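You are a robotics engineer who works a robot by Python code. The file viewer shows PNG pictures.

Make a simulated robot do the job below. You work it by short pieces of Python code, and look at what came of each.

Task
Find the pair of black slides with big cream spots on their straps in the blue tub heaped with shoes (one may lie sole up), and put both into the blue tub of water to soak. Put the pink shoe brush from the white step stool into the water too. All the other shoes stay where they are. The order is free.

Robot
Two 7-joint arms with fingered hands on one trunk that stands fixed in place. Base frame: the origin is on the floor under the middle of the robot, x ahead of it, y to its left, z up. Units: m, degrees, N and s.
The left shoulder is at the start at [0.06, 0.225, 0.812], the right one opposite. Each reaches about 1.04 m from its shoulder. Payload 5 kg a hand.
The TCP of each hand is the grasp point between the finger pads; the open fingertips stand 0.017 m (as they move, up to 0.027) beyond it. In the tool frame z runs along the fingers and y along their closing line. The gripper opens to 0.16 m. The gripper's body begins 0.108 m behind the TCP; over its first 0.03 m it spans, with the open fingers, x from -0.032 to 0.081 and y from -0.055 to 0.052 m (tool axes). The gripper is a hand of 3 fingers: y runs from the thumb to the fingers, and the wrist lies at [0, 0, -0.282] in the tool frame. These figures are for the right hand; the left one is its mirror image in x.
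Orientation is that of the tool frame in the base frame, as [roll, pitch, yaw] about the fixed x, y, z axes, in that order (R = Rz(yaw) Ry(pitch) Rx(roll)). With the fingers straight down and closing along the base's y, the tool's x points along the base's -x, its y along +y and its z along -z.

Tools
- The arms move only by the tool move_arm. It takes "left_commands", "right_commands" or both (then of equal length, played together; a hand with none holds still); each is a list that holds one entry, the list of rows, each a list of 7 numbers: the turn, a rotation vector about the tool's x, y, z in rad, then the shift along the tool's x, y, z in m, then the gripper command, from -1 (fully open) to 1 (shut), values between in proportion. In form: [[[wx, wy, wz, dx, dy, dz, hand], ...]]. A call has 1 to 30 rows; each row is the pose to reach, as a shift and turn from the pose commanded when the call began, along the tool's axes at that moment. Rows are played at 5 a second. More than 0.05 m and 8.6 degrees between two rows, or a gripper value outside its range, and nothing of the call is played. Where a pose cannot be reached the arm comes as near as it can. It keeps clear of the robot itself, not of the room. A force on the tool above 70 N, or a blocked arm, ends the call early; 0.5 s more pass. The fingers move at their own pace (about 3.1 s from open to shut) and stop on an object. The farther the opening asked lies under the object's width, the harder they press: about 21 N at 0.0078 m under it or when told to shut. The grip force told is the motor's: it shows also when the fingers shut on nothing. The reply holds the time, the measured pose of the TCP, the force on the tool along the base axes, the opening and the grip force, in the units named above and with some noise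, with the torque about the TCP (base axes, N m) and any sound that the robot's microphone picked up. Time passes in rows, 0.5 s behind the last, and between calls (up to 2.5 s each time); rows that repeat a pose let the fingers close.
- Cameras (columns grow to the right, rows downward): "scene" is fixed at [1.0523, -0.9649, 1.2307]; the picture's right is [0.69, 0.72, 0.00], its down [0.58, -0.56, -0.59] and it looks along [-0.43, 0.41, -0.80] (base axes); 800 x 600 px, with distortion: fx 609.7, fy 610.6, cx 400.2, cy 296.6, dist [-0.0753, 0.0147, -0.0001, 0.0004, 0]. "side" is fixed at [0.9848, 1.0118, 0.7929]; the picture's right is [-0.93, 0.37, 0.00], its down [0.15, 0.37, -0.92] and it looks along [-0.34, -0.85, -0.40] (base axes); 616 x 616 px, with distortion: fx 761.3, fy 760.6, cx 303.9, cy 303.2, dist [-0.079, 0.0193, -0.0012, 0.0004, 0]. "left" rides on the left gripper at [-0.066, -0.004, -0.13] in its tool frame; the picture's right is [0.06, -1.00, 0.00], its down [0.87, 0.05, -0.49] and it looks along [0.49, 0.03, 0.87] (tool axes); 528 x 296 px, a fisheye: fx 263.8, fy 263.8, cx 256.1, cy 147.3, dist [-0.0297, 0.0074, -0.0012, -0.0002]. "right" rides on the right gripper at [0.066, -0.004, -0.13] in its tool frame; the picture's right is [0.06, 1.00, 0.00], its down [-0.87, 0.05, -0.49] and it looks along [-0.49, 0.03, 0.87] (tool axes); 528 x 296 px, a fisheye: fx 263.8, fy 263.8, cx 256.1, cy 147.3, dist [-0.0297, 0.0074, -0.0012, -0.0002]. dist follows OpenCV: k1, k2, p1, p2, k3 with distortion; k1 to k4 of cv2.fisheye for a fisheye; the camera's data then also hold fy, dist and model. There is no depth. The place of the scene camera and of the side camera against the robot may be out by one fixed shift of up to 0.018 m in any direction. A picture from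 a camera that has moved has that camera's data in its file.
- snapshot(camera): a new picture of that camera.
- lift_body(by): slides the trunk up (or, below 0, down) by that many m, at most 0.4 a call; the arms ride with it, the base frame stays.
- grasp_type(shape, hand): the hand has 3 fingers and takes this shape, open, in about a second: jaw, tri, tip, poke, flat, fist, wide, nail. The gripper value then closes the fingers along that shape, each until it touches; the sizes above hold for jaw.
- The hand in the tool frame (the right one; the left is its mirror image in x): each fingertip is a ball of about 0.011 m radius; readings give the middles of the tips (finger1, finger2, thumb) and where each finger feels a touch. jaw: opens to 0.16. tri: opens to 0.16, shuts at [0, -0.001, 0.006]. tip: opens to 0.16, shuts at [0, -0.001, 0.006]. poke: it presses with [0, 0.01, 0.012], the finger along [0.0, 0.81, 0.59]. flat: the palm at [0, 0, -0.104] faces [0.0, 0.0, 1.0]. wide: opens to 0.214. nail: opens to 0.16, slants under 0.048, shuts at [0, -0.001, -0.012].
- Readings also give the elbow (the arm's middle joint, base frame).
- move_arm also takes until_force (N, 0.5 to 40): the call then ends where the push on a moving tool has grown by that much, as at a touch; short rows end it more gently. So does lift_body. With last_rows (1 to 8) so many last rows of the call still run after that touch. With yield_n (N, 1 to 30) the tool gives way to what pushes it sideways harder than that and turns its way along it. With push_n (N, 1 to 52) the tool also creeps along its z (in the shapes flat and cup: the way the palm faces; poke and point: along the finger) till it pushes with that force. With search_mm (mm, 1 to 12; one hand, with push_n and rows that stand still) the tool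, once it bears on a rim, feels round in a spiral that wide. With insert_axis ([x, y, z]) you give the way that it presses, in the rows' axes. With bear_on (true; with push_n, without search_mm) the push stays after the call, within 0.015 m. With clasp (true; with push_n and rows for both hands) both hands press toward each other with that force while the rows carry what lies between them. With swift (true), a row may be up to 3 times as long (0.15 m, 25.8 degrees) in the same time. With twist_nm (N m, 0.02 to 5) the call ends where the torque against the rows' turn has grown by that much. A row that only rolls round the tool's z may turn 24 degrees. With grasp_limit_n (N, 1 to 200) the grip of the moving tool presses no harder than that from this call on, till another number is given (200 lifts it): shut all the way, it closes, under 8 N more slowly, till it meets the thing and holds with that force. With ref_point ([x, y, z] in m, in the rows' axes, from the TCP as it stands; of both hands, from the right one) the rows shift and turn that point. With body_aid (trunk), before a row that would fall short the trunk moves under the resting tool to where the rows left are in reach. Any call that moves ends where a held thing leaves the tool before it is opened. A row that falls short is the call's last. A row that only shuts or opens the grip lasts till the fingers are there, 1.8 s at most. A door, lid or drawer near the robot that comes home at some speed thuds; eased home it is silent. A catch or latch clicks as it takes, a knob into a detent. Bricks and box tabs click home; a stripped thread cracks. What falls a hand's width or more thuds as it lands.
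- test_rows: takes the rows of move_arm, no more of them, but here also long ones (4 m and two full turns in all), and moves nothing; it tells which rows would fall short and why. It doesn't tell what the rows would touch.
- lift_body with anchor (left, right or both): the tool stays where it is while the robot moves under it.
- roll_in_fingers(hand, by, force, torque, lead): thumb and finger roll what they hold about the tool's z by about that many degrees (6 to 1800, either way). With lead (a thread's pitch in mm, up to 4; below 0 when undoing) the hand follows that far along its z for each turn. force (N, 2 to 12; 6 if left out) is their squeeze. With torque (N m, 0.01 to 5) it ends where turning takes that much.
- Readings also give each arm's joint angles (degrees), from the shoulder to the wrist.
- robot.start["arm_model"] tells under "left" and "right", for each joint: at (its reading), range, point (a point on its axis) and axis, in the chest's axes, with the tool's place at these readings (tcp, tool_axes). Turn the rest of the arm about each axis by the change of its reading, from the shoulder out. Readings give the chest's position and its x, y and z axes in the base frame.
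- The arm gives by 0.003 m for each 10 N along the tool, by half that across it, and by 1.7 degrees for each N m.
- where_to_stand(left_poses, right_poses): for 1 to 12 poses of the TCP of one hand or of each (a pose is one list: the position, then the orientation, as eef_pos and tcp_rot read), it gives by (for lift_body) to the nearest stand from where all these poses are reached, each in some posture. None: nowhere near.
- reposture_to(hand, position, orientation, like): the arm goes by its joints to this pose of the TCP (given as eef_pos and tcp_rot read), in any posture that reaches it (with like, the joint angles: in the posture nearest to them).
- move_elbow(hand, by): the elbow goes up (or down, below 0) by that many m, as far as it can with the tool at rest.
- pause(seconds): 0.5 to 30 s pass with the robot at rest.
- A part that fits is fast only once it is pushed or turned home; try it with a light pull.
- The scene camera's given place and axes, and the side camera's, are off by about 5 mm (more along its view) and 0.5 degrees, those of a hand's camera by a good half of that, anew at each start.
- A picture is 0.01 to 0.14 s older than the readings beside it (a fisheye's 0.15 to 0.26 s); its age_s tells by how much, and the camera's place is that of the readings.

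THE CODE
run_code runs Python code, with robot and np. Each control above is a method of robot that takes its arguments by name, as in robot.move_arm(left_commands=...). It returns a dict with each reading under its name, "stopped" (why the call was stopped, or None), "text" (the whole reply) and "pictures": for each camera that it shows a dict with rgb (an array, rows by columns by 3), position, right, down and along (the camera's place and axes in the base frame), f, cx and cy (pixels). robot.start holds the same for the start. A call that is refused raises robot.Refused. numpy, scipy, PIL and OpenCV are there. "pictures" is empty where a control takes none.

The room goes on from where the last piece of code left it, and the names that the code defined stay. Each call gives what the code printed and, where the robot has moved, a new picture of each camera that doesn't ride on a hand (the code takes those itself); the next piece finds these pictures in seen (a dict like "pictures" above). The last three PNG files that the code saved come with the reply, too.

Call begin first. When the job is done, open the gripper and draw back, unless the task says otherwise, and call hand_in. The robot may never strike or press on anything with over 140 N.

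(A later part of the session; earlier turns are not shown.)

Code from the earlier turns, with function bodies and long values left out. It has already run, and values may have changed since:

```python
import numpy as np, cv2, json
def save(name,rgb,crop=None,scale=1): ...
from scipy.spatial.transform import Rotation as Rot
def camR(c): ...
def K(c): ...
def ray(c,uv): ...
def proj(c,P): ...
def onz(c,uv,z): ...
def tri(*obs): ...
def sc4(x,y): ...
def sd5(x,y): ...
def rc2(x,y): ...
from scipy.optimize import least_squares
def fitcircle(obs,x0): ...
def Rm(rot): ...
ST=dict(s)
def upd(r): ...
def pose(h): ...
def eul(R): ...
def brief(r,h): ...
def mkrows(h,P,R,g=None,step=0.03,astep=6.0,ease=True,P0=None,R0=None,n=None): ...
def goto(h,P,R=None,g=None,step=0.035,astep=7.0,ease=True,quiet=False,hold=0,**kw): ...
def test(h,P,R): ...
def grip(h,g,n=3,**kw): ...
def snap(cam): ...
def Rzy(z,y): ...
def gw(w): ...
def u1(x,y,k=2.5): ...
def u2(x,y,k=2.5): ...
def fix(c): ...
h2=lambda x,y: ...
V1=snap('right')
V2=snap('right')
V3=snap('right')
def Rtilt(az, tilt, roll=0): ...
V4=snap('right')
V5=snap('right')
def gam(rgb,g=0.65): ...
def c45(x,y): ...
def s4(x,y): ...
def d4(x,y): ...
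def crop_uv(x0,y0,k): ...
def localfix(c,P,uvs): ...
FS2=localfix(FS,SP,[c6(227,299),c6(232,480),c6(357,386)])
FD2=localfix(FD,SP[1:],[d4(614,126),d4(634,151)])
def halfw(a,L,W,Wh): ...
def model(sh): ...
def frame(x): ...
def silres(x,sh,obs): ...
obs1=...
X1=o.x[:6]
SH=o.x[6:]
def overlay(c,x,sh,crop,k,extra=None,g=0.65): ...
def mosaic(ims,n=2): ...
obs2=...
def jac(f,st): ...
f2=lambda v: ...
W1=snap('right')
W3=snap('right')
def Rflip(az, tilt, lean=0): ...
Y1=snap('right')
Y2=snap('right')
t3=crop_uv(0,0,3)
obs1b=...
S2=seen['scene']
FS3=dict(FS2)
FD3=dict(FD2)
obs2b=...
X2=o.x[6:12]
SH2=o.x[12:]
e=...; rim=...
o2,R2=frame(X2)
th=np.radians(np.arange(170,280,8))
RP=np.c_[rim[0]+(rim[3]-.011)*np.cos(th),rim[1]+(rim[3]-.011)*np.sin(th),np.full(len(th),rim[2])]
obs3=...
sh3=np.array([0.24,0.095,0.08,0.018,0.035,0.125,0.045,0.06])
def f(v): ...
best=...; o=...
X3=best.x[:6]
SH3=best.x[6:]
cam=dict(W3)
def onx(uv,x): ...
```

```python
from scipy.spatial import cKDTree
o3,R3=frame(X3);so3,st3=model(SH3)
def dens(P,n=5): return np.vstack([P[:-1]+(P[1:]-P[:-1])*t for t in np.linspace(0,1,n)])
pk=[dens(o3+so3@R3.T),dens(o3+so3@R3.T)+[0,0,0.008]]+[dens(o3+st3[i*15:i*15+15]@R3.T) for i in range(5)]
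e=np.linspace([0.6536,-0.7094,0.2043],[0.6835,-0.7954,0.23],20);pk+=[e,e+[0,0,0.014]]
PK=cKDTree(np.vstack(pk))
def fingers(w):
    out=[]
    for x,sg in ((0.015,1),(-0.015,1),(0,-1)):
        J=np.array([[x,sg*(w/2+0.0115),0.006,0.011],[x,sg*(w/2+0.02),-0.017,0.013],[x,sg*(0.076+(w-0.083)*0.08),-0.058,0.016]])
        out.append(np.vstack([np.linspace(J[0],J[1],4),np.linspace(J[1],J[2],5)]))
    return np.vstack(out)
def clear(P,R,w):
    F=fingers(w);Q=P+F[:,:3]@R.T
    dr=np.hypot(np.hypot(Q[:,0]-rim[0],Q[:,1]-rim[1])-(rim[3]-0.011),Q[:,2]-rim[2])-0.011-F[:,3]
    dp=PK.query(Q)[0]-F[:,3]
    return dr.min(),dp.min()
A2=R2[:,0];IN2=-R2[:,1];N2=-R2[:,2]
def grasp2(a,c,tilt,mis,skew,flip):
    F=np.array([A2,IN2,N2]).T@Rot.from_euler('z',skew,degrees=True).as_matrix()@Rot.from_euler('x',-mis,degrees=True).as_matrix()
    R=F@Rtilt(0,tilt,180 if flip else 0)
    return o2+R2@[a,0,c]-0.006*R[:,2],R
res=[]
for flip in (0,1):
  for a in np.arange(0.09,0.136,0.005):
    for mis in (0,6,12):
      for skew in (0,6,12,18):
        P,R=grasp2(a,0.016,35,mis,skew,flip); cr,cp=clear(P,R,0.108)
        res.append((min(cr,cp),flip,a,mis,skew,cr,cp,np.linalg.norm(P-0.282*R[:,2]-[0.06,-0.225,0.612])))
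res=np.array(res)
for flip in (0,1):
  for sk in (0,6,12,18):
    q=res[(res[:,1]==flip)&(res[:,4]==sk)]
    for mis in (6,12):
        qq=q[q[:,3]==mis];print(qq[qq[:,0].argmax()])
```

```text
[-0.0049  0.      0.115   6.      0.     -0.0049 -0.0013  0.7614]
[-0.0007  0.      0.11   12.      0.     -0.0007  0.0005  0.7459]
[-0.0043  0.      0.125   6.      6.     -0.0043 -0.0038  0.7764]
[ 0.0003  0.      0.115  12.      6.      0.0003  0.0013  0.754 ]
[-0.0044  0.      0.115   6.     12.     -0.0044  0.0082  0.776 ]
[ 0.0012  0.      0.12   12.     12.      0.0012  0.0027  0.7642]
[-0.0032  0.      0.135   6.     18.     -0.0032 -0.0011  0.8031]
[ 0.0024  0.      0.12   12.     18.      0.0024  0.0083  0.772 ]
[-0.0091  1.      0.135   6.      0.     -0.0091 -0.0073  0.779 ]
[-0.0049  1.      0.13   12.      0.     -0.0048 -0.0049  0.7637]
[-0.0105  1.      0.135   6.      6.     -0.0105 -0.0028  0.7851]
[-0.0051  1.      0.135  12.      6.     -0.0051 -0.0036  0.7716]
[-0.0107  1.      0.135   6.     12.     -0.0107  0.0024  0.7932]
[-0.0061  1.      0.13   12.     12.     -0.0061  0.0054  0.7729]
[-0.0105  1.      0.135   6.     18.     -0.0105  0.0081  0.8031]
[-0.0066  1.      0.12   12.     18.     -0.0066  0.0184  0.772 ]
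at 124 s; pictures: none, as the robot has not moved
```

```python
for flip in (0,1):
  for a in (0.05,0.06,0.07):
    for mis,c in ((6,0.014),(12,0.018)):
      for skew in (0,-10):
        P,R=grasp2(a,c,30,mis,skew,flip); cr,cp=clear(P,R,0.122)
        tp=(P+fingers(0.095)[[0,9,18],:3]@R.T-o2)@R2
        print(flip,a,mis,skew,'rim %.3f pink %.3f reach %.3f'%(cr,cp,np.linalg.norm(P-0.282*R[:,2]-[0.06,-0.225,0.612])),tp[:,[0,2]].round(3).tolist())
```

```text
0 0.05 6 0 rim 0.004 pink 0.048 reach 0.726 [[0.037, 0.028], [0.063, 0.013], [0.05, 0.008]]
0 0.05 6 -10 rim 0.011 pink 0.038 reach 0.721 [[0.047, 0.028], [0.073, 0.013], [0.04, 0.008]]
0 0.05 12 0 rim 0.007 pink 0.043 reach 0.713 [[0.037, 0.038], [0.063, 0.023], [0.05, 0.006]]
0 0.05 12 -10 rim 0.014 pink 0.034 reach 0.713 [[0.047, 0.038], [0.073, 0.023], [0.04, 0.006]]
0 0.06 6 0 rim -0.001 pink 0.039 reach 0.735 [[0.047, 0.028], [0.073, 0.013], [0.06, 0.008]]
0 0.06 6 -10 rim 0.005 pink 0.030 reach 0.730 [[0.057, 0.028], [0.083, 0.013], [0.05, 0.008]]
0 0.06 12 0 rim 0.001 pink 0.035 reach 0.722 [[0.047, 0.038], [0.073, 0.023], [0.06, 0.006]]
0 0.06 12 -10 rim 0.008 pink 0.026 reach 0.722 [[0.057, 0.038], [0.083, 0.023], [0.05, 0.006]]
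0 0.07 6 0 rim -0.006 pink 0.031 reach 0.743 [[0.057, 0.028], [0.083, 0.013], [0.07, 0.008]]
0 0.07 6 -10 rim -0.000 pink 0.022 reach 0.739 [[0.067, 0.028], [0.093, 0.013], [0.06, 0.008]]
0 0.07 12 0 rim -0.003 pink 0.026 reach 0.730 [[0.057, 0.038], [0.083, 0.023], [0.07, 0.006]]
0 0.07 12 -10 rim 0.002 pink 0.018 reach 0.731 [[0.067, 0.038], [0.093, 0.023], [0.06, 0.006]]
1 0.05 6 0 rim 0.003 pink 0.055 reach 0.726 [[0.063, 0.0], [0.037, 0.015], [0.05, 0.02]]
1 0.05 6 -10 rim 0.010 pink 0.045 reach 0.721 [[0.053, 0.0], [0.027, 0.015], [0.06, 0.02]]
1 0.05 12 0 rim 0.006 pink 0.052 reach 0.713 [[0.063, -0.002], [0.037, 0.013], [0.05, 0.03]]
1 0.05 12 -10 rim 0.012 pink 0.042 reach 0.713 [[0.053, -0.002], [0.027, 0.013], [0.06, 0.03]]
1 0.06 6 0 rim -0.001 pink 0.047 reach 0.735 [[0.073, 0.0], [0.047, 0.015], [0.06, 0.02]]
1 0.06 6 -10 rim 0.005 pink 0.037 reach 0.730 [[0.063, 0.0], [0.037, 0.015], [0.07, 0.02]]
1 0.06 12 0 rim 0.003 pink 0.043 reach 0.722 [[0.073, -0.002], [0.047, 0.013], [0.06, 0.03]]
1 0.06 12 -10 rim 0.007 pink 0.034 reach 0.722 [[0.063, -0.002], [0.037, 0.013], [0.07, 0.03]]
1 0.07 6 0 rim -0.005 pink 0.039 reach 0.743 [[0.083, 0.0], [0.057, 0.015], [0.07, 0.02]]
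1 0.07 6 -10 rim 0.000 pink 0.029 reach 0.739 [[0.073, 0.0], [0.047, 0.015], [0.08, 0.02]]
1 0.07 12 0 rim -0.003 pink 0.035 reach 0.730 [[0.083, -0.002], [0.057, 0.013], [0.07, 0.03]]
1 0.07 12 -10 rim 0.003 pink 0.026 reach 0.731 [[0.073, -0.002], [0.047, 0.013], [0.08, 0.03]]
at 124 s; pictures: none, as the robot has not moved
```

```python
r=goto('right',[0.55,-0.75,0.44],Rflip(-35,20,0))
r=goto('right',[0.56,-0.55,0.50],Rflip(-25,15,0))
Rh=Rtilt(-30,10)
r=upd(robot.reposture_to(hand='right',position=[0.56,-0.55,0.50],orientation=list(map(float,eul(Rh))),like=[35,30,0,90,-40,50,-95])); brief(r,'right'); print(ST['right_elbow'])
Pg2,Rg2=grasp2(0.058,0.017,28,8,-8,0)
print(clear(Pg2,Rg2,0.12),(Pg2+fingers(0.095)[[0,9,18],:3]@Rg2.T-o2)@R2)
DIR2=N2*np.cos(np.radians(8))+IN2*np.sin(np.radians(8))
test('right',Pg2+0.10*DIR2,Rg2)
```

```text
t 126.1 stopped None | pos [ 0.5491 -0.7514  0.4395] rot [-179.9  -20.5  -35.3] F [-0.6  0.1  0.4] T [-0.01  0.03  0.02] w 0.1496 gf 0.0 J [ 76.4  38.5  52.3  80.  137.1 -58.3 -52. ]
   > right joints allow a turn about the tool's z of: [240.0, -140.0]
t 128.6 stopped None | pos [ 0.5605 -0.5496  0.4998] rot [180.  -14.9 -24.9] F [-0.3 -0.4  0.1] T [0.   0.01 0.04] w 0.1496 gf 0.0 J [ 69.6  25.5  56.8  99.3 144.3 -63.2 -41.8]
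   > right joints allow a turn about the tool's z of: [230.0, -190.0]
t 136.1 stopped None | pos [ 0.5594 -0.5496  0.4995] rot [179.9  10.  149.8] F [-0.9  0.   0.1] T [-0.02 -0.02  0.01] w 0.1496 gf 0.0 J [ 29.7  19.6   4.4  94.1 -41.6  58.3 -88.7]
[0.2104, -0.427, 0.9252]
(np.float64(0.0042897015050782535), np.float64(0.031354460782568525)) [[ 0.0529 -0.0587  0.0322]
 [ 0.0794 -0.057   0.0182]
 [ 0.0499  0.0579  0.0088]]
every row is in reach
right fingertips at the last pose, as now bent (base frame): [[0.611, -0.755, 0.324], [0.633, -0.775, 0.33], [0.518, -0.895, 0.281]]
at 136 s; pictures: scene, side
```

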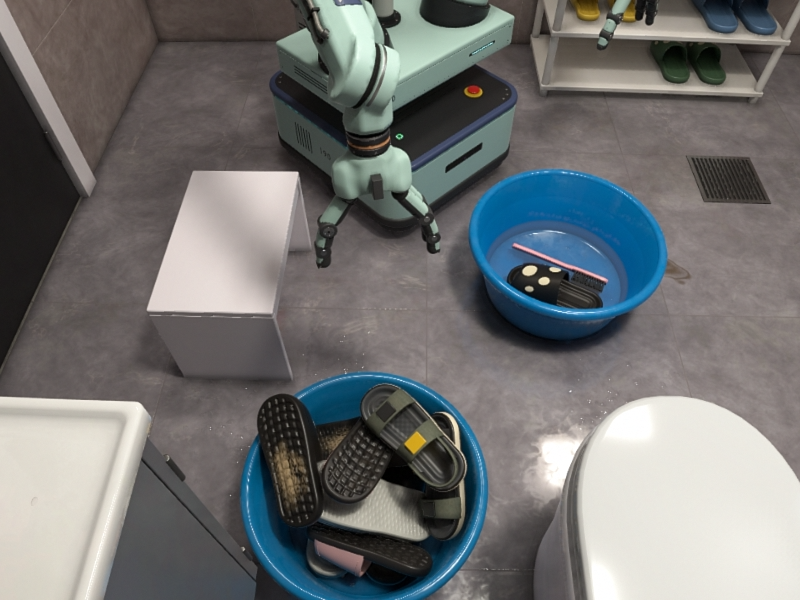

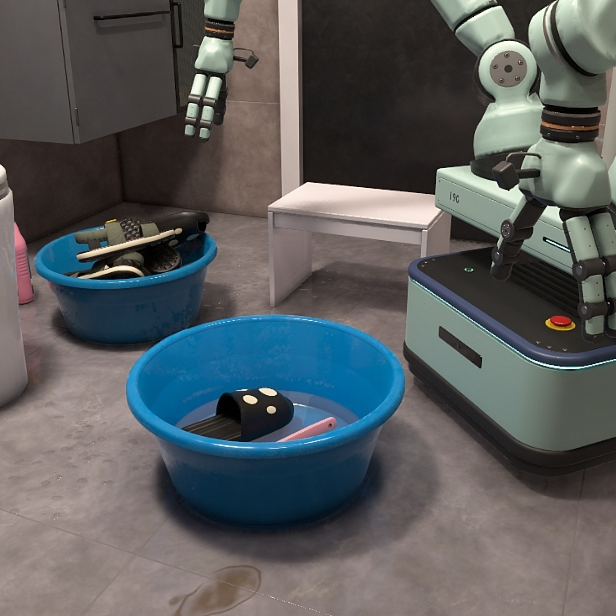

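```python
r=goto('right',Pg2+0.15*DIR2-0.02*A2,Rg2,g=gw(0.122))
r=goto('right',Pg2+0.055*DIR2,Rg2,step=0.02)
robot.pause(seconds=0.5); Z1=snap('right')
tips=Pg2+np.array(ST['right_fingertips'])@Rg2.T
save('a.png',overlay(Z1,X2,SH2,(0,0,528,296),3,tips))
```

```text
t 139.4 stopped None | pos [ 0.5545 -0.8399  0.3596] rot [163.8  10.5 138.7] F [ 0.3 -0.4 -1.1] T [ 0.02 -0.02 -0.02] w 0.1215 gf 0.0 J [  56.4   67.2    7.    10.1  -28.9   96.9 -137.8]
   > right joints allow a turn about the tool's z of: [310.0, -30.0]
t 141.7 stopped None | pos [ 0.5657 -0.8124  0.2664] rot [163.6  10.4 138.2] F [ 0.  -0.1 -0.9] T [0.01 0.01 0.  ] w 0.1215 gf 0.0 J [  58.6   64.3   11.5   33.4  -23.3   71.3 -127.2]
   > right joints allow a turn about the tool's z of: [320.0, -50.0]
at 142 s; pictures: scene, side, a.png
```

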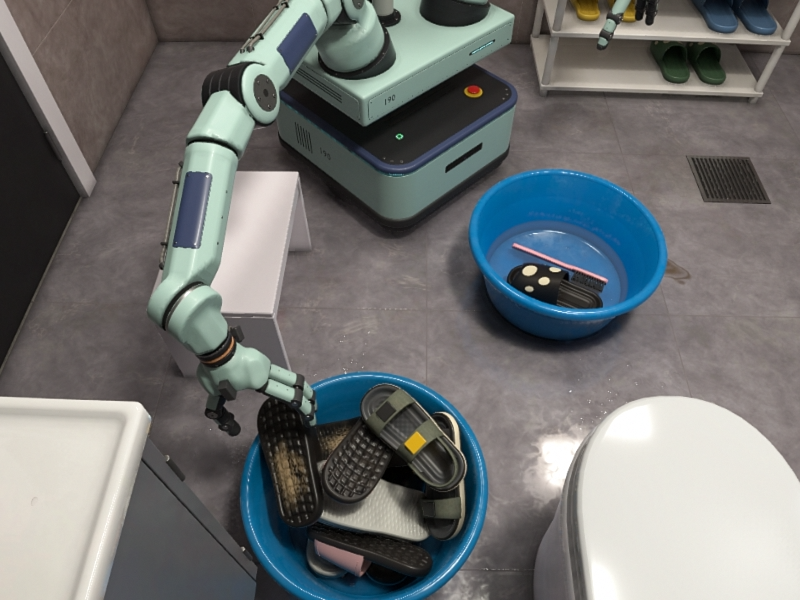

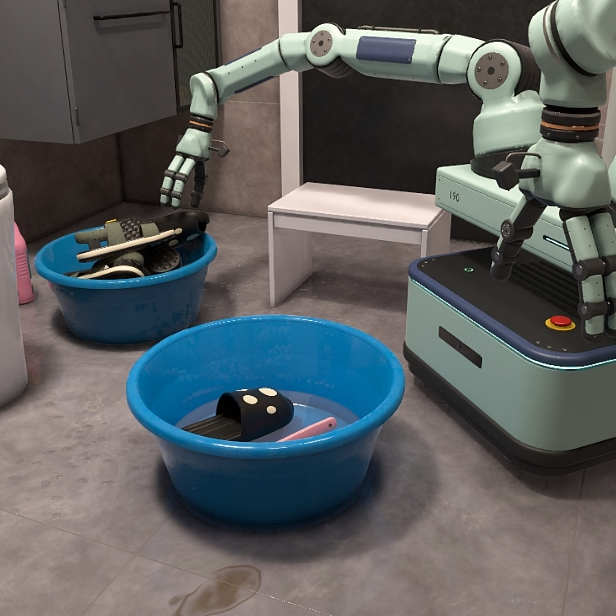

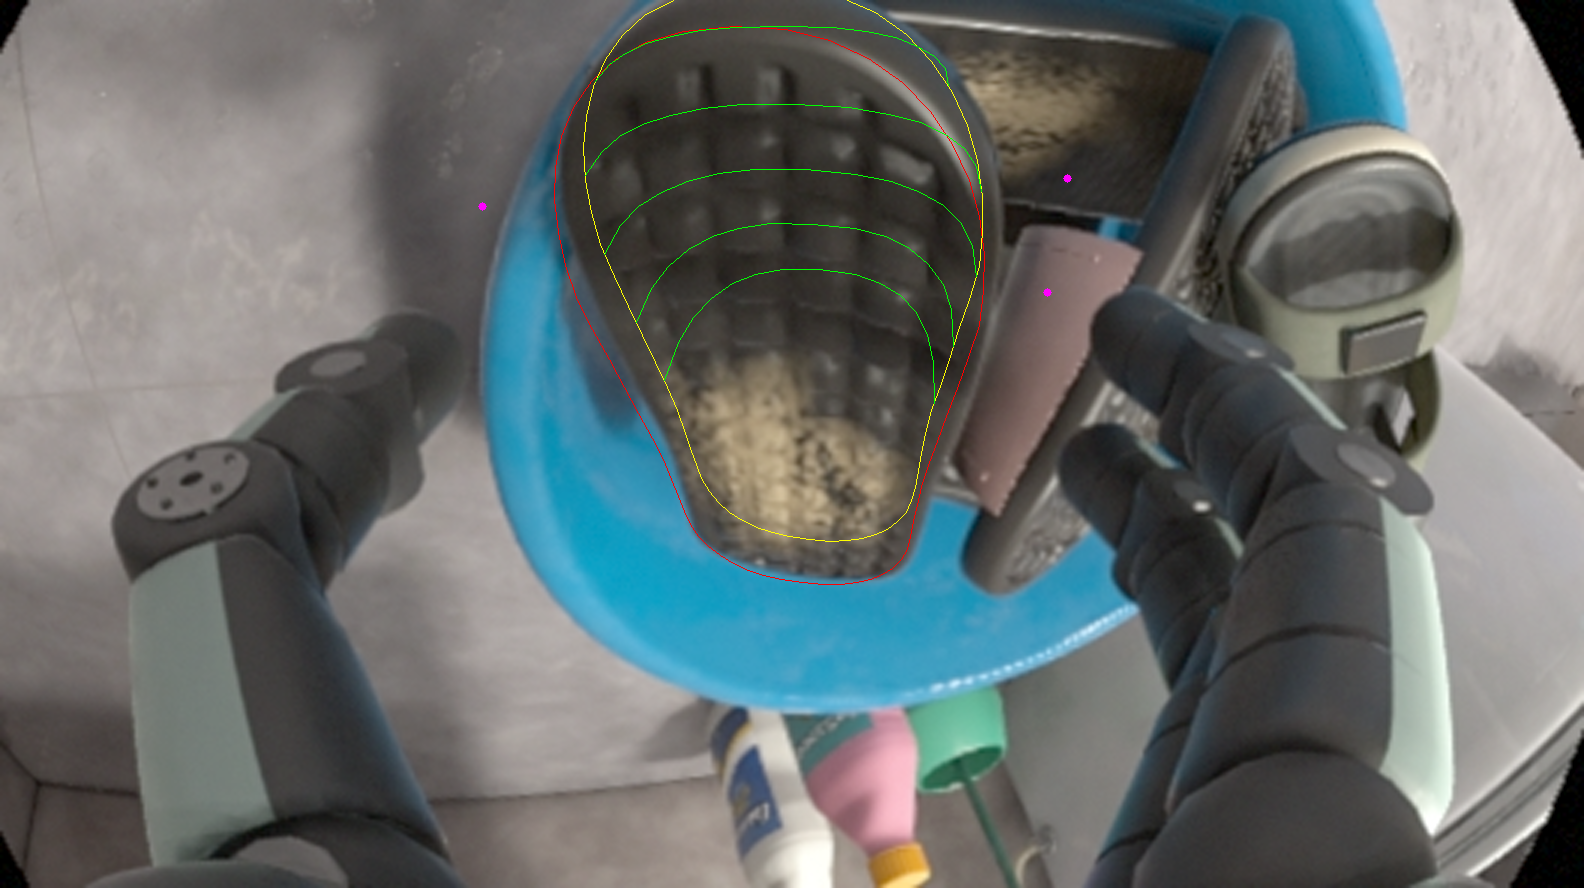

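```python
Pg2b=Pg2+0.003*Rg2[:,1]
r=goto('right',Pg2b+0.03*DIR2,Rg2,step=0.012)
r=goto('right',Pg2b,Rg2,step=0.006,until_force=2.5)
r=upd(robot.pause(seconds=0.6)); print(r.get('right_mean force'),r.get('right_touch')); Z2=snap('right')
P,R=pose('right');tips=P+np.array(ST['right_fingertips'])@R.T
print('tips in slide frame',(tips-o2)@R2)
save('a.png',overlay(Z2,X2,SH2,(0,0,528,296),3,tips))
D=snap('side');S=snap('scene')
save('b.png',mosaic([cv2.resize(gam(D['rgb'])[150:280,110:240],None,fx=6,fy=6,interpolation=cv2.INTER_CUBIC),cv2.resize(gam(S['rgb'])[360:540,190:370],None,fx=4.3,fy=4.3,interpolation=cv2.INTER_CUBIC)]))
```

```text
t 143.5 stopped None | pos [ 0.565  -0.7999  0.2448] rot [163.8  10.4 138.2] F [ 0.  -0.7  0. ] T [-0.03 -0.01  0.03] w 0.1215 gf 0.2 J [  59.1   63.7   12.1   38.6  -22.1   65.8 -125.1]
   > right joints allow a turn about the tool's z of: [320.0, -50.0]
t 145.6 stopped None | pos [ 0.5641 -0.7896  0.2189] rot [163.2  10.3 138.1] F [ 0.5 -1.   0.6] T [-0.04  0.01 -0.03] w 0.1215 gf 0.1 J [  59.7   64.7   12.8   41.3  -20.9   61.6 -124.1]
   > right joints allow a turn about the tool's z of: [320.0, -50.0]
[-0.11, -0.13, -0.27] None
tips in slide frame [[ 0.055  -0.0737  0.0335]
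 [ 0.0818 -0.0718  0.0193]
 [ 0.0478  0.0674  0.0047]]
at 146 s; pictures: scene, side, a.png, b.png
```

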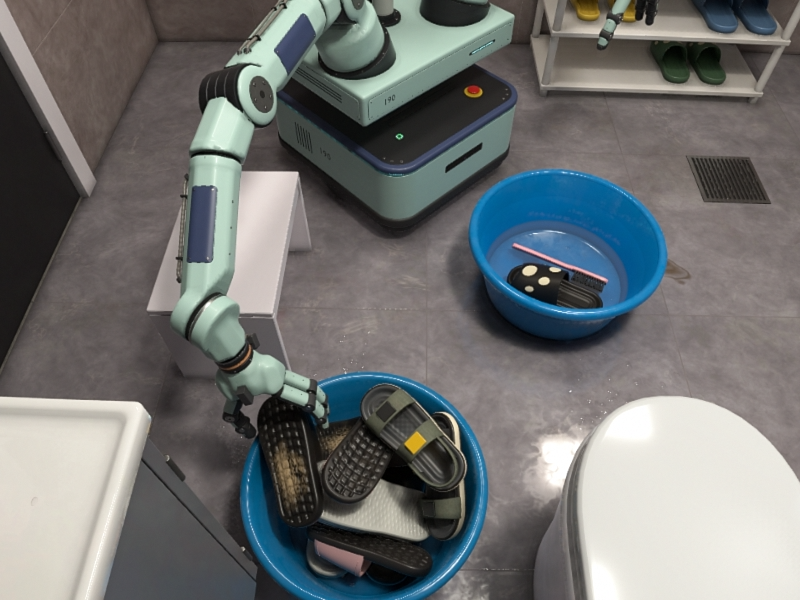

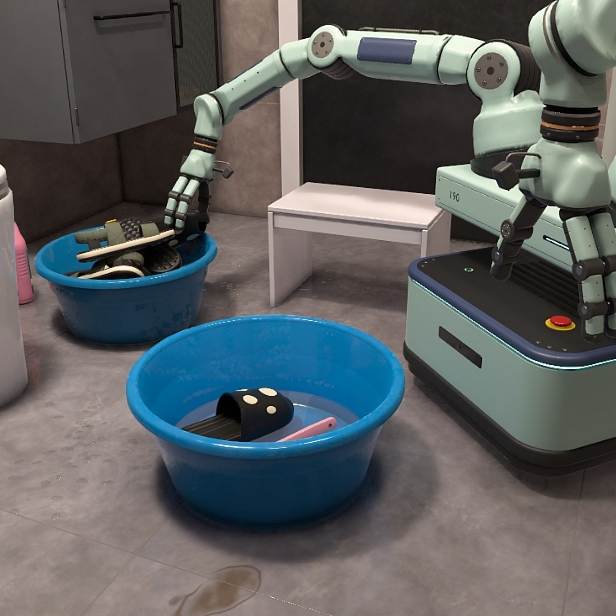

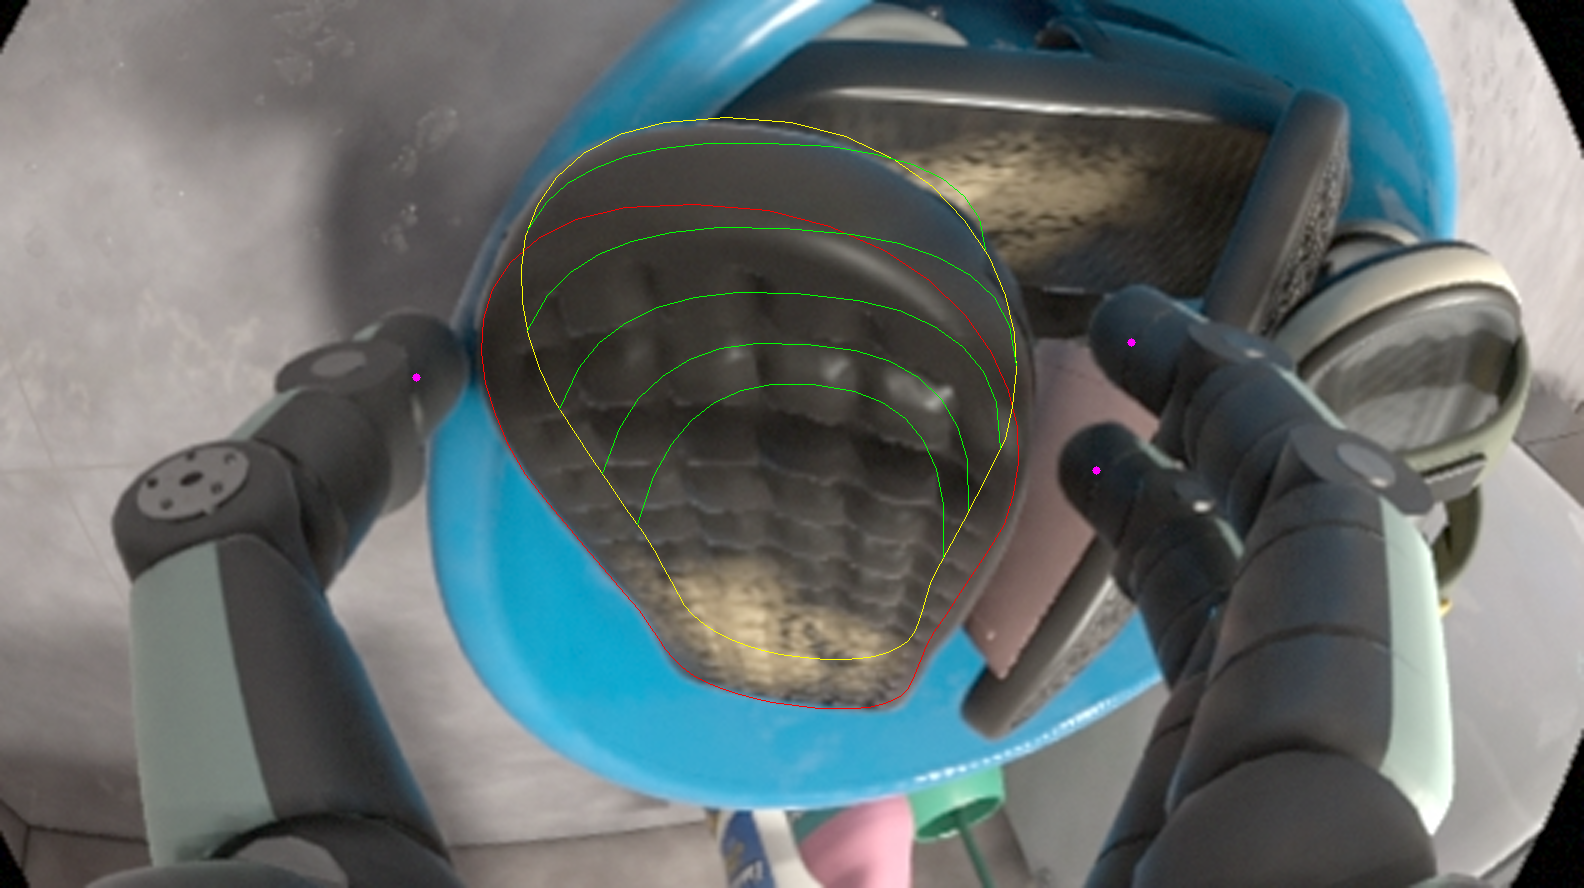

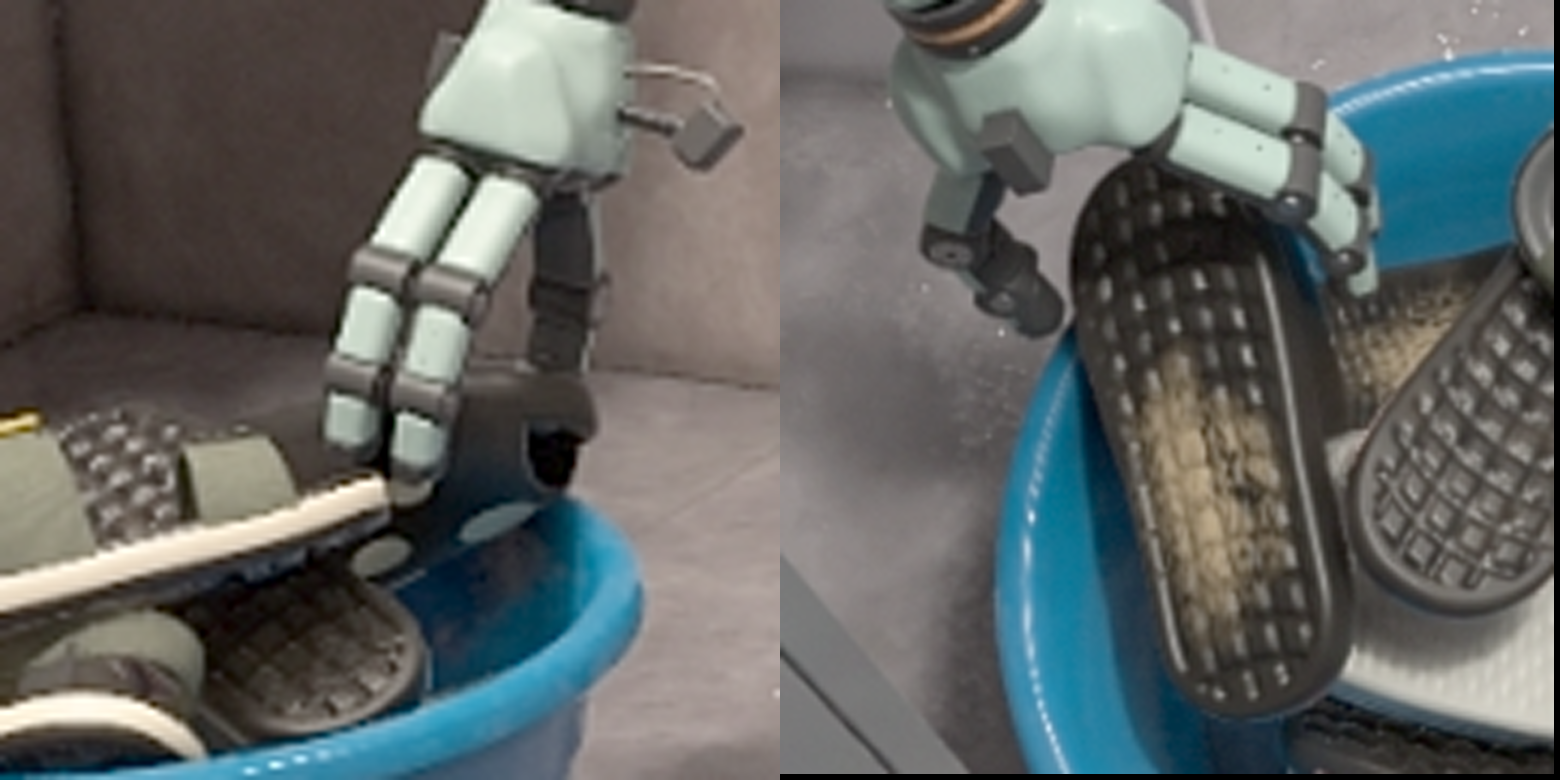

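```python
Pg2c,Rg2c=grasp2(0.058,0.018,28,5,-8,0)
Pg2c=Pg2c+0.000*Rg2c[:,1]
print(clear(Pg2c,Rg2c,0.12))
r=goto('right',Pg2c,Rg2c,step=0.003,astep=1.5,until_force=2.5)
P,R=pose('right');tips=P+np.array(ST['right_fingertips'])@R.T
print('tips in slide frame',(tips-o2)@R2)
ST.pop('right_touch',None)
r=grip('right',1,n=5,grasp_limit_n=21)
P,R=pose('right')
if ST.get('right_touch') is not None: print('touch in slide frame',((P+np.array(ST['right_touch'])@R.T)-o2)@R2)
Z3=snap('right');save('a.png',overlay(Z3,X2,SH2,(0,0,528,296),3))
```

```text
(np.float64(0.0008386858486453368), np.float64(0.032356052561845705))
t 147.2 stopped None | pos [ 0.5626 -0.7902  0.2162] rot [160.5   9.9 137.2] F [0.7 0.2 0.2] T [ 0.01 -0.01  0.  ] w 0.1218 gf 0.0 J [  60.9   66.6   14.1   37.9  -20.1   64.9 -126.7]
   > right joints allow a turn about the tool's z of: [320.0, -50.0]
tips in slide frame [[ 0.0542 -0.0723  0.0323]
 [ 0.081  -0.0699  0.0181]
 [ 0.0473  0.071   0.011 ]]
t 150.9 stopped None | pos [ 0.5609 -0.7916  0.2161] rot [161.1   9.7 136.8] F [-1.7 -2.3  1.3] T [-0.14  0.24 -0.13] w 0.0829 gf 21.2 J [  60.7   66.2   13.7   38.6  -20.3   64.3 -125.7]
   > right_touch: [[0.0128, 0.0343, 0.0059], [-0.0177, 0.0486, 0.0032], [-0.0025, -0.0542, 0.008]]
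   > right joints allow a turn about the tool's z of: [320.0, -50.0]
touch in slide frame [[ 0.0506 -0.0337  0.0263]
 [ 0.0784 -0.0456  0.0111]
 [ 0.0522  0.0551  0.0129]]
at 151 s; pictures: scene, side, a.png
```

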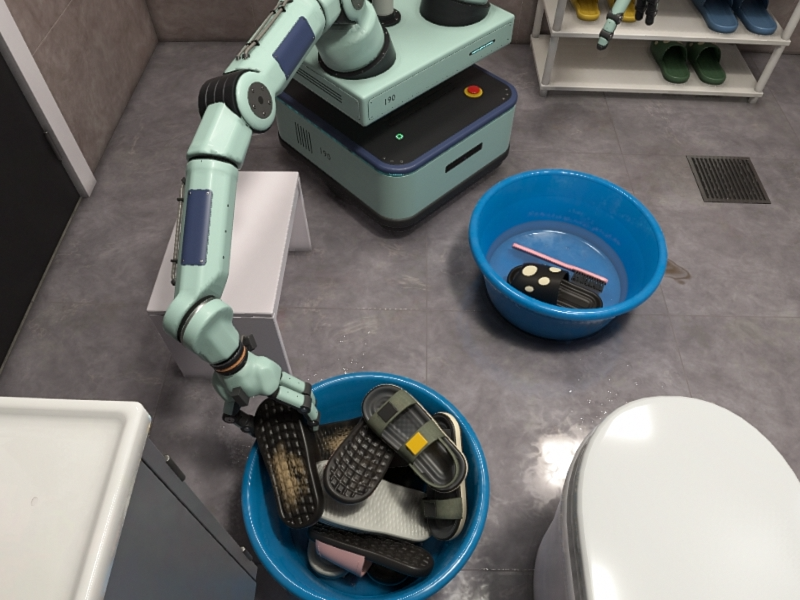

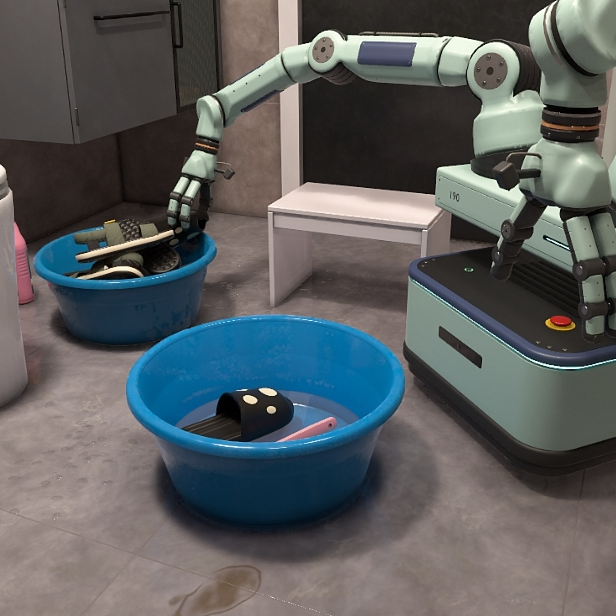

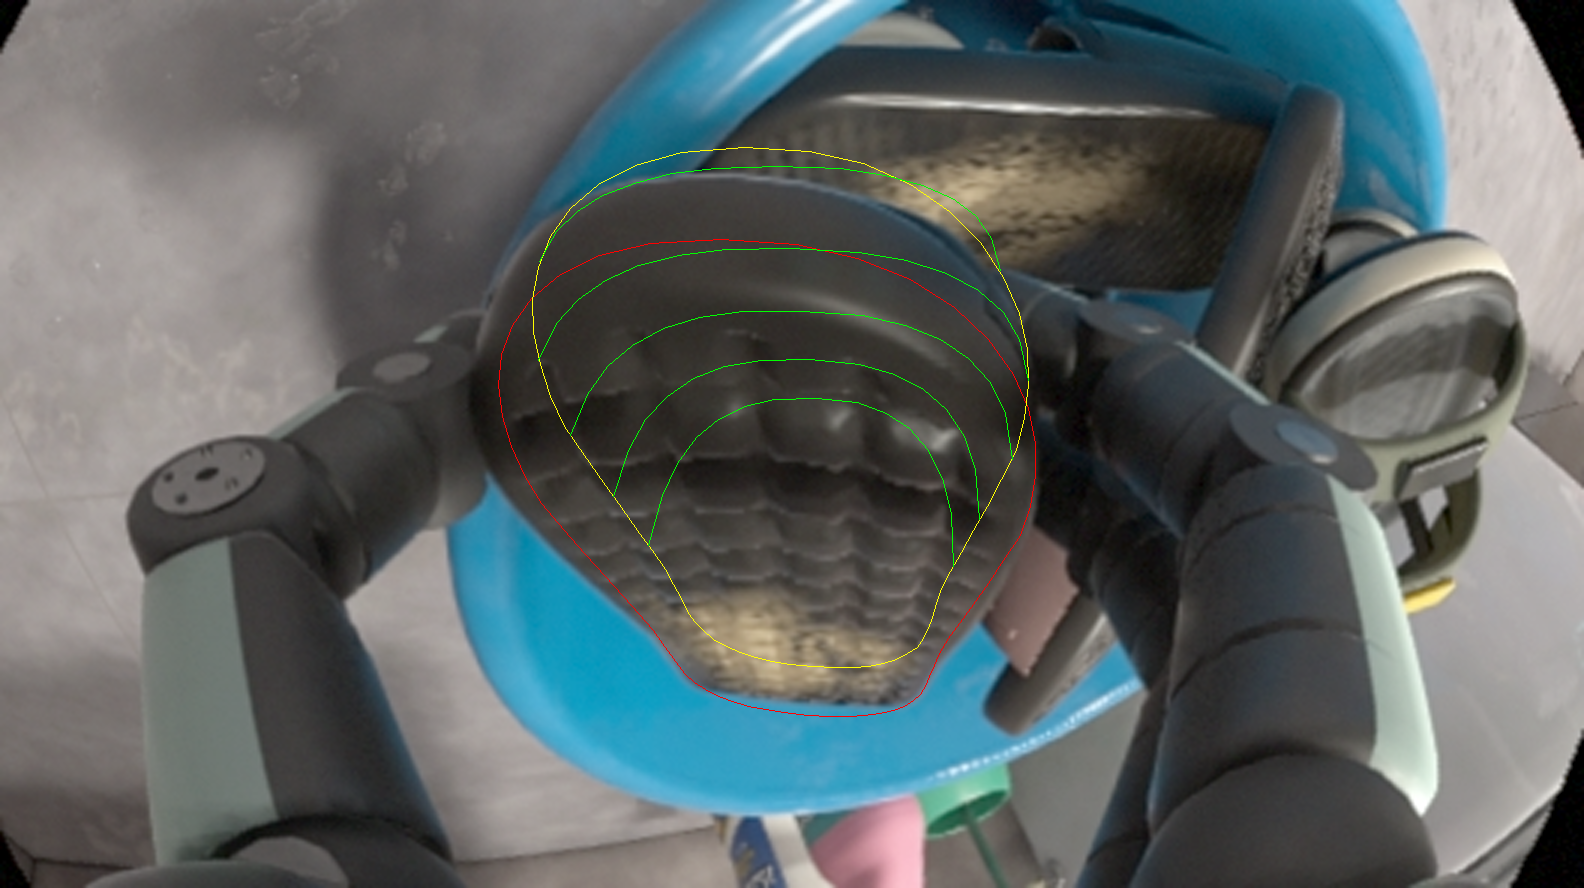

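```python
P,R=pose('right')
r=goto('right',P+0.018*N2+[0,0,0.004],Rg2c,step=0.004)
Z4=snap('right')
r=goto('right',P+0.04*N2+[0,0,0.02]-0.005*A2,Rg2c,step=0.008)
r=upd(robot.pause(seconds=0.6)); print(r.get('right_mean force'),r['right_ft_torque'])
Z5=snap('right');save('a.png',np.vstack([gam(Z4['rgb']),gam(Z5['rgb'])]),None,2)
```

```text
t 153.0 stopped None | pos [ 0.5611 -0.799   0.2354] rot [160.2  10.2 136.9] F [-0.2 -0.3 -1.4] T [ 0.02  0.06 -0.03] w 0.0824 gf 21.0 J [  61.    65.7   14.1   36.3  -20.4   67.5 -127.7]
   > right_touch: [[0.0128, 0.0334, 0.0062], [-0.0181, 0.0491, 0.0027], [-0.001, -0.0482, 0.0018]]
   > right joints allow a turn about the tool's z of: [320.0, -50.0]
t 155.6 stopped None | pos [ 0.5563 -0.8091  0.2726] rot [160.8  10.  137.1] F [ 0.6  0.1 -0.8] T [-0.02  0.06  0.  ] w 0.0824 gf 21.2 J [  60.8   63.    13.3   35.7  -21.5   71.7 -128.6]
   > right_touch: [[0.0129, 0.0335, 0.0054], [-0.0178, 0.05, 0.0033], [-0.0008, -0.0485, 0.001]]
   > right joints allow a turn about the tool's z of: [320.0, -50.0]
[0.0, -0.13, -1.29] [0.05, 0.06, -0.01]
at 156 s; pictures: scene, side, a.png
```

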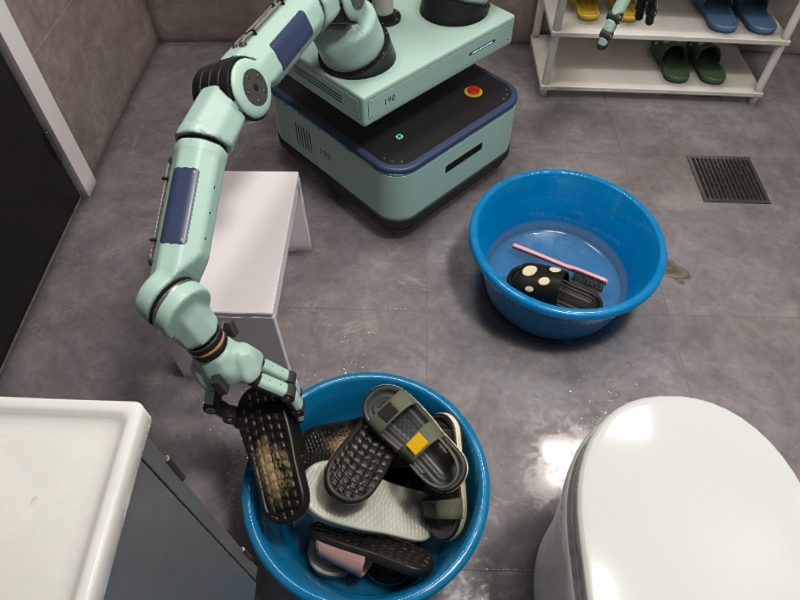

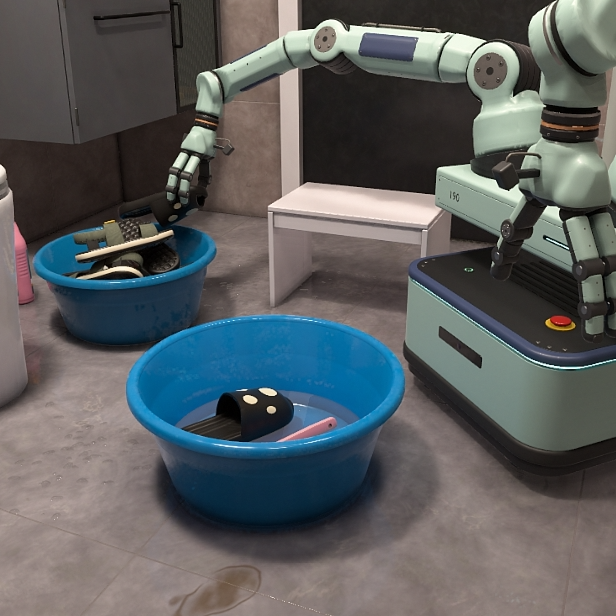

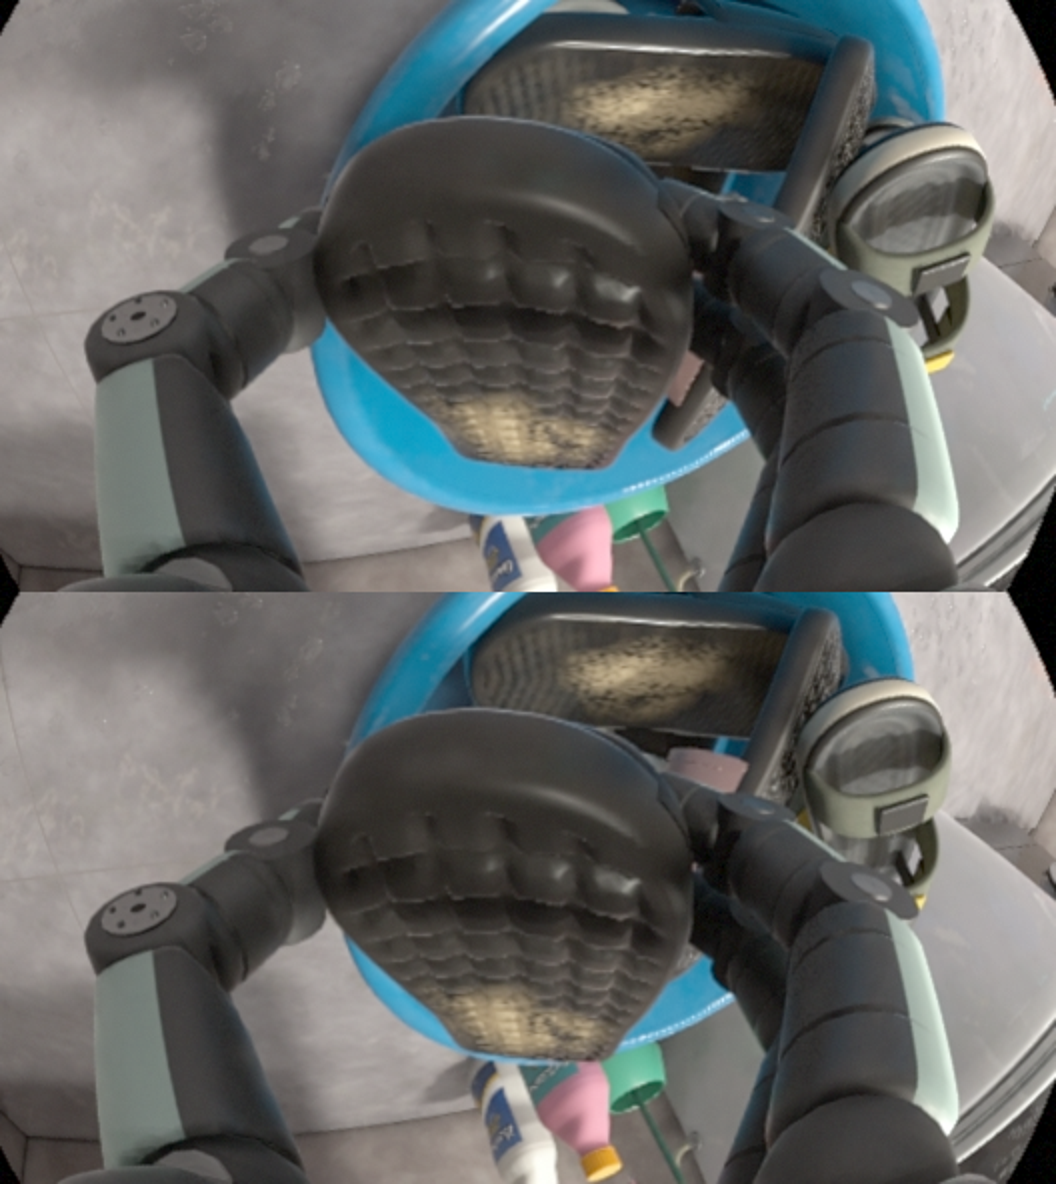

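```python
P,R=pose('right')
r=goto('right',[0.535,-0.785,0.40],Rg2c,step=0.025)
# slide frame in the tool frame (as at the grasp)
oT=Rg2c.T@(o2-Pg2c);RT=Rg2c.T@R2
def tool_for_slide(az,pitch,roll):
    # sole-up slide: heel toward az, pitch>0 heel down, roll>0 lowers its right side
    Rs=Rot.from_euler('xyz',[180+roll,pitch,az],degrees=True).as_matrix()
    return Rs@RT.T
Rc=tool_for_slide(-8,12,15);print(eul(Rc))
r=goto('right',[0.54,-0.55,0.42],Rc,step=0.03)
Rc=tool_for_slide(15,12,20);print(eul(Rc))
r=goto('right',[0.56,-0.15,0.38],Rc,step=0.03)
robot.pause(seconds=0.6);D=snap('side');S=snap('scene');Z6=snap('right')
P,R=pose('right');X4=np.r_[P+R@oT,eul(R@RT)]
uv=proj(fix(D),P)[0].astype(int);uv2=proj(fix(S),P)[0].astype(int)
save('a.png',mosaic([overlay(fix(D),X4,SH2,(uv[0]-110,uv[1]-70,uv[0]+60,uv[1]+70),5),overlay(fix(S),X4,SH2,(uv2[0]-50,uv2[1]-60,uv2[0]+120,uv2[1]+80),5)]))
save('b.png',gam(D['rgb']),(uv[0]-110,uv[1]-70,uv[0]+60,uv[1]+70),6)
```

```text
t 158.2 stopped None | pos [ 0.5355 -0.7859  0.3992] rot [160.8   9.9 137.1] F [-0.2 -0.4 -0.9] T [ 0.    0.06 -0.03] w 0.0824 gf 20.9 J [  61.5   44.8   13.9   53.8  -20.4   71.2 -125.3]
   > right_touch: [[0.0131, 0.0334, 0.005], [-0.0178, 0.049, 0.0034], [-0.0012, -0.0486, 0.0009]]
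   > right joints allow a turn about the tool's z of: [330.0, -50.0]
[171.7973  13.7717 160.0803]
t 160.9 stopped None | pos [ 0.5386 -0.5494  0.4222] rot [171.6  13.6 160.1] F [-0.1 -0.3 -1.3] T [-0.03  0.09  0.02] w 0.0823 gf 21.5 J [  47.8   22.2   15.   102.5  -27.5   40.4 -107. ]
   > right_touch: [[0.0134, 0.0341, 0.0063], [-0.0181, 0.0488, 0.0031], [-0.0012, -0.048, 0.0009]]
   > right joints allow a turn about the tool's z of: [360.0, -80.0]
[ 166.9022   12.6708 -179.0801]
t 165.4 stopped None | pos [ 0.5619 -0.1495  0.3789] rot [ 166.8   13.  -179.4] F [ 0.1 -0.9 -1. ] T [-0.06  0.06  0.  ] w 0.0824 gf 21.3 J [  4.   31.7   8.1 120.7 -41.4  22.  -64.3]
   > right_touch: [[0.0135, 0.0337, 0.0057], [-0.018, 0.0489, 0.0032], [-0.0012, -0.0479, 0.0009]]
   > right joints allow a turn about the tool's z of: [350.0, -130.0]
at 166 s; pictures: scene, side, a.png, b.png
```

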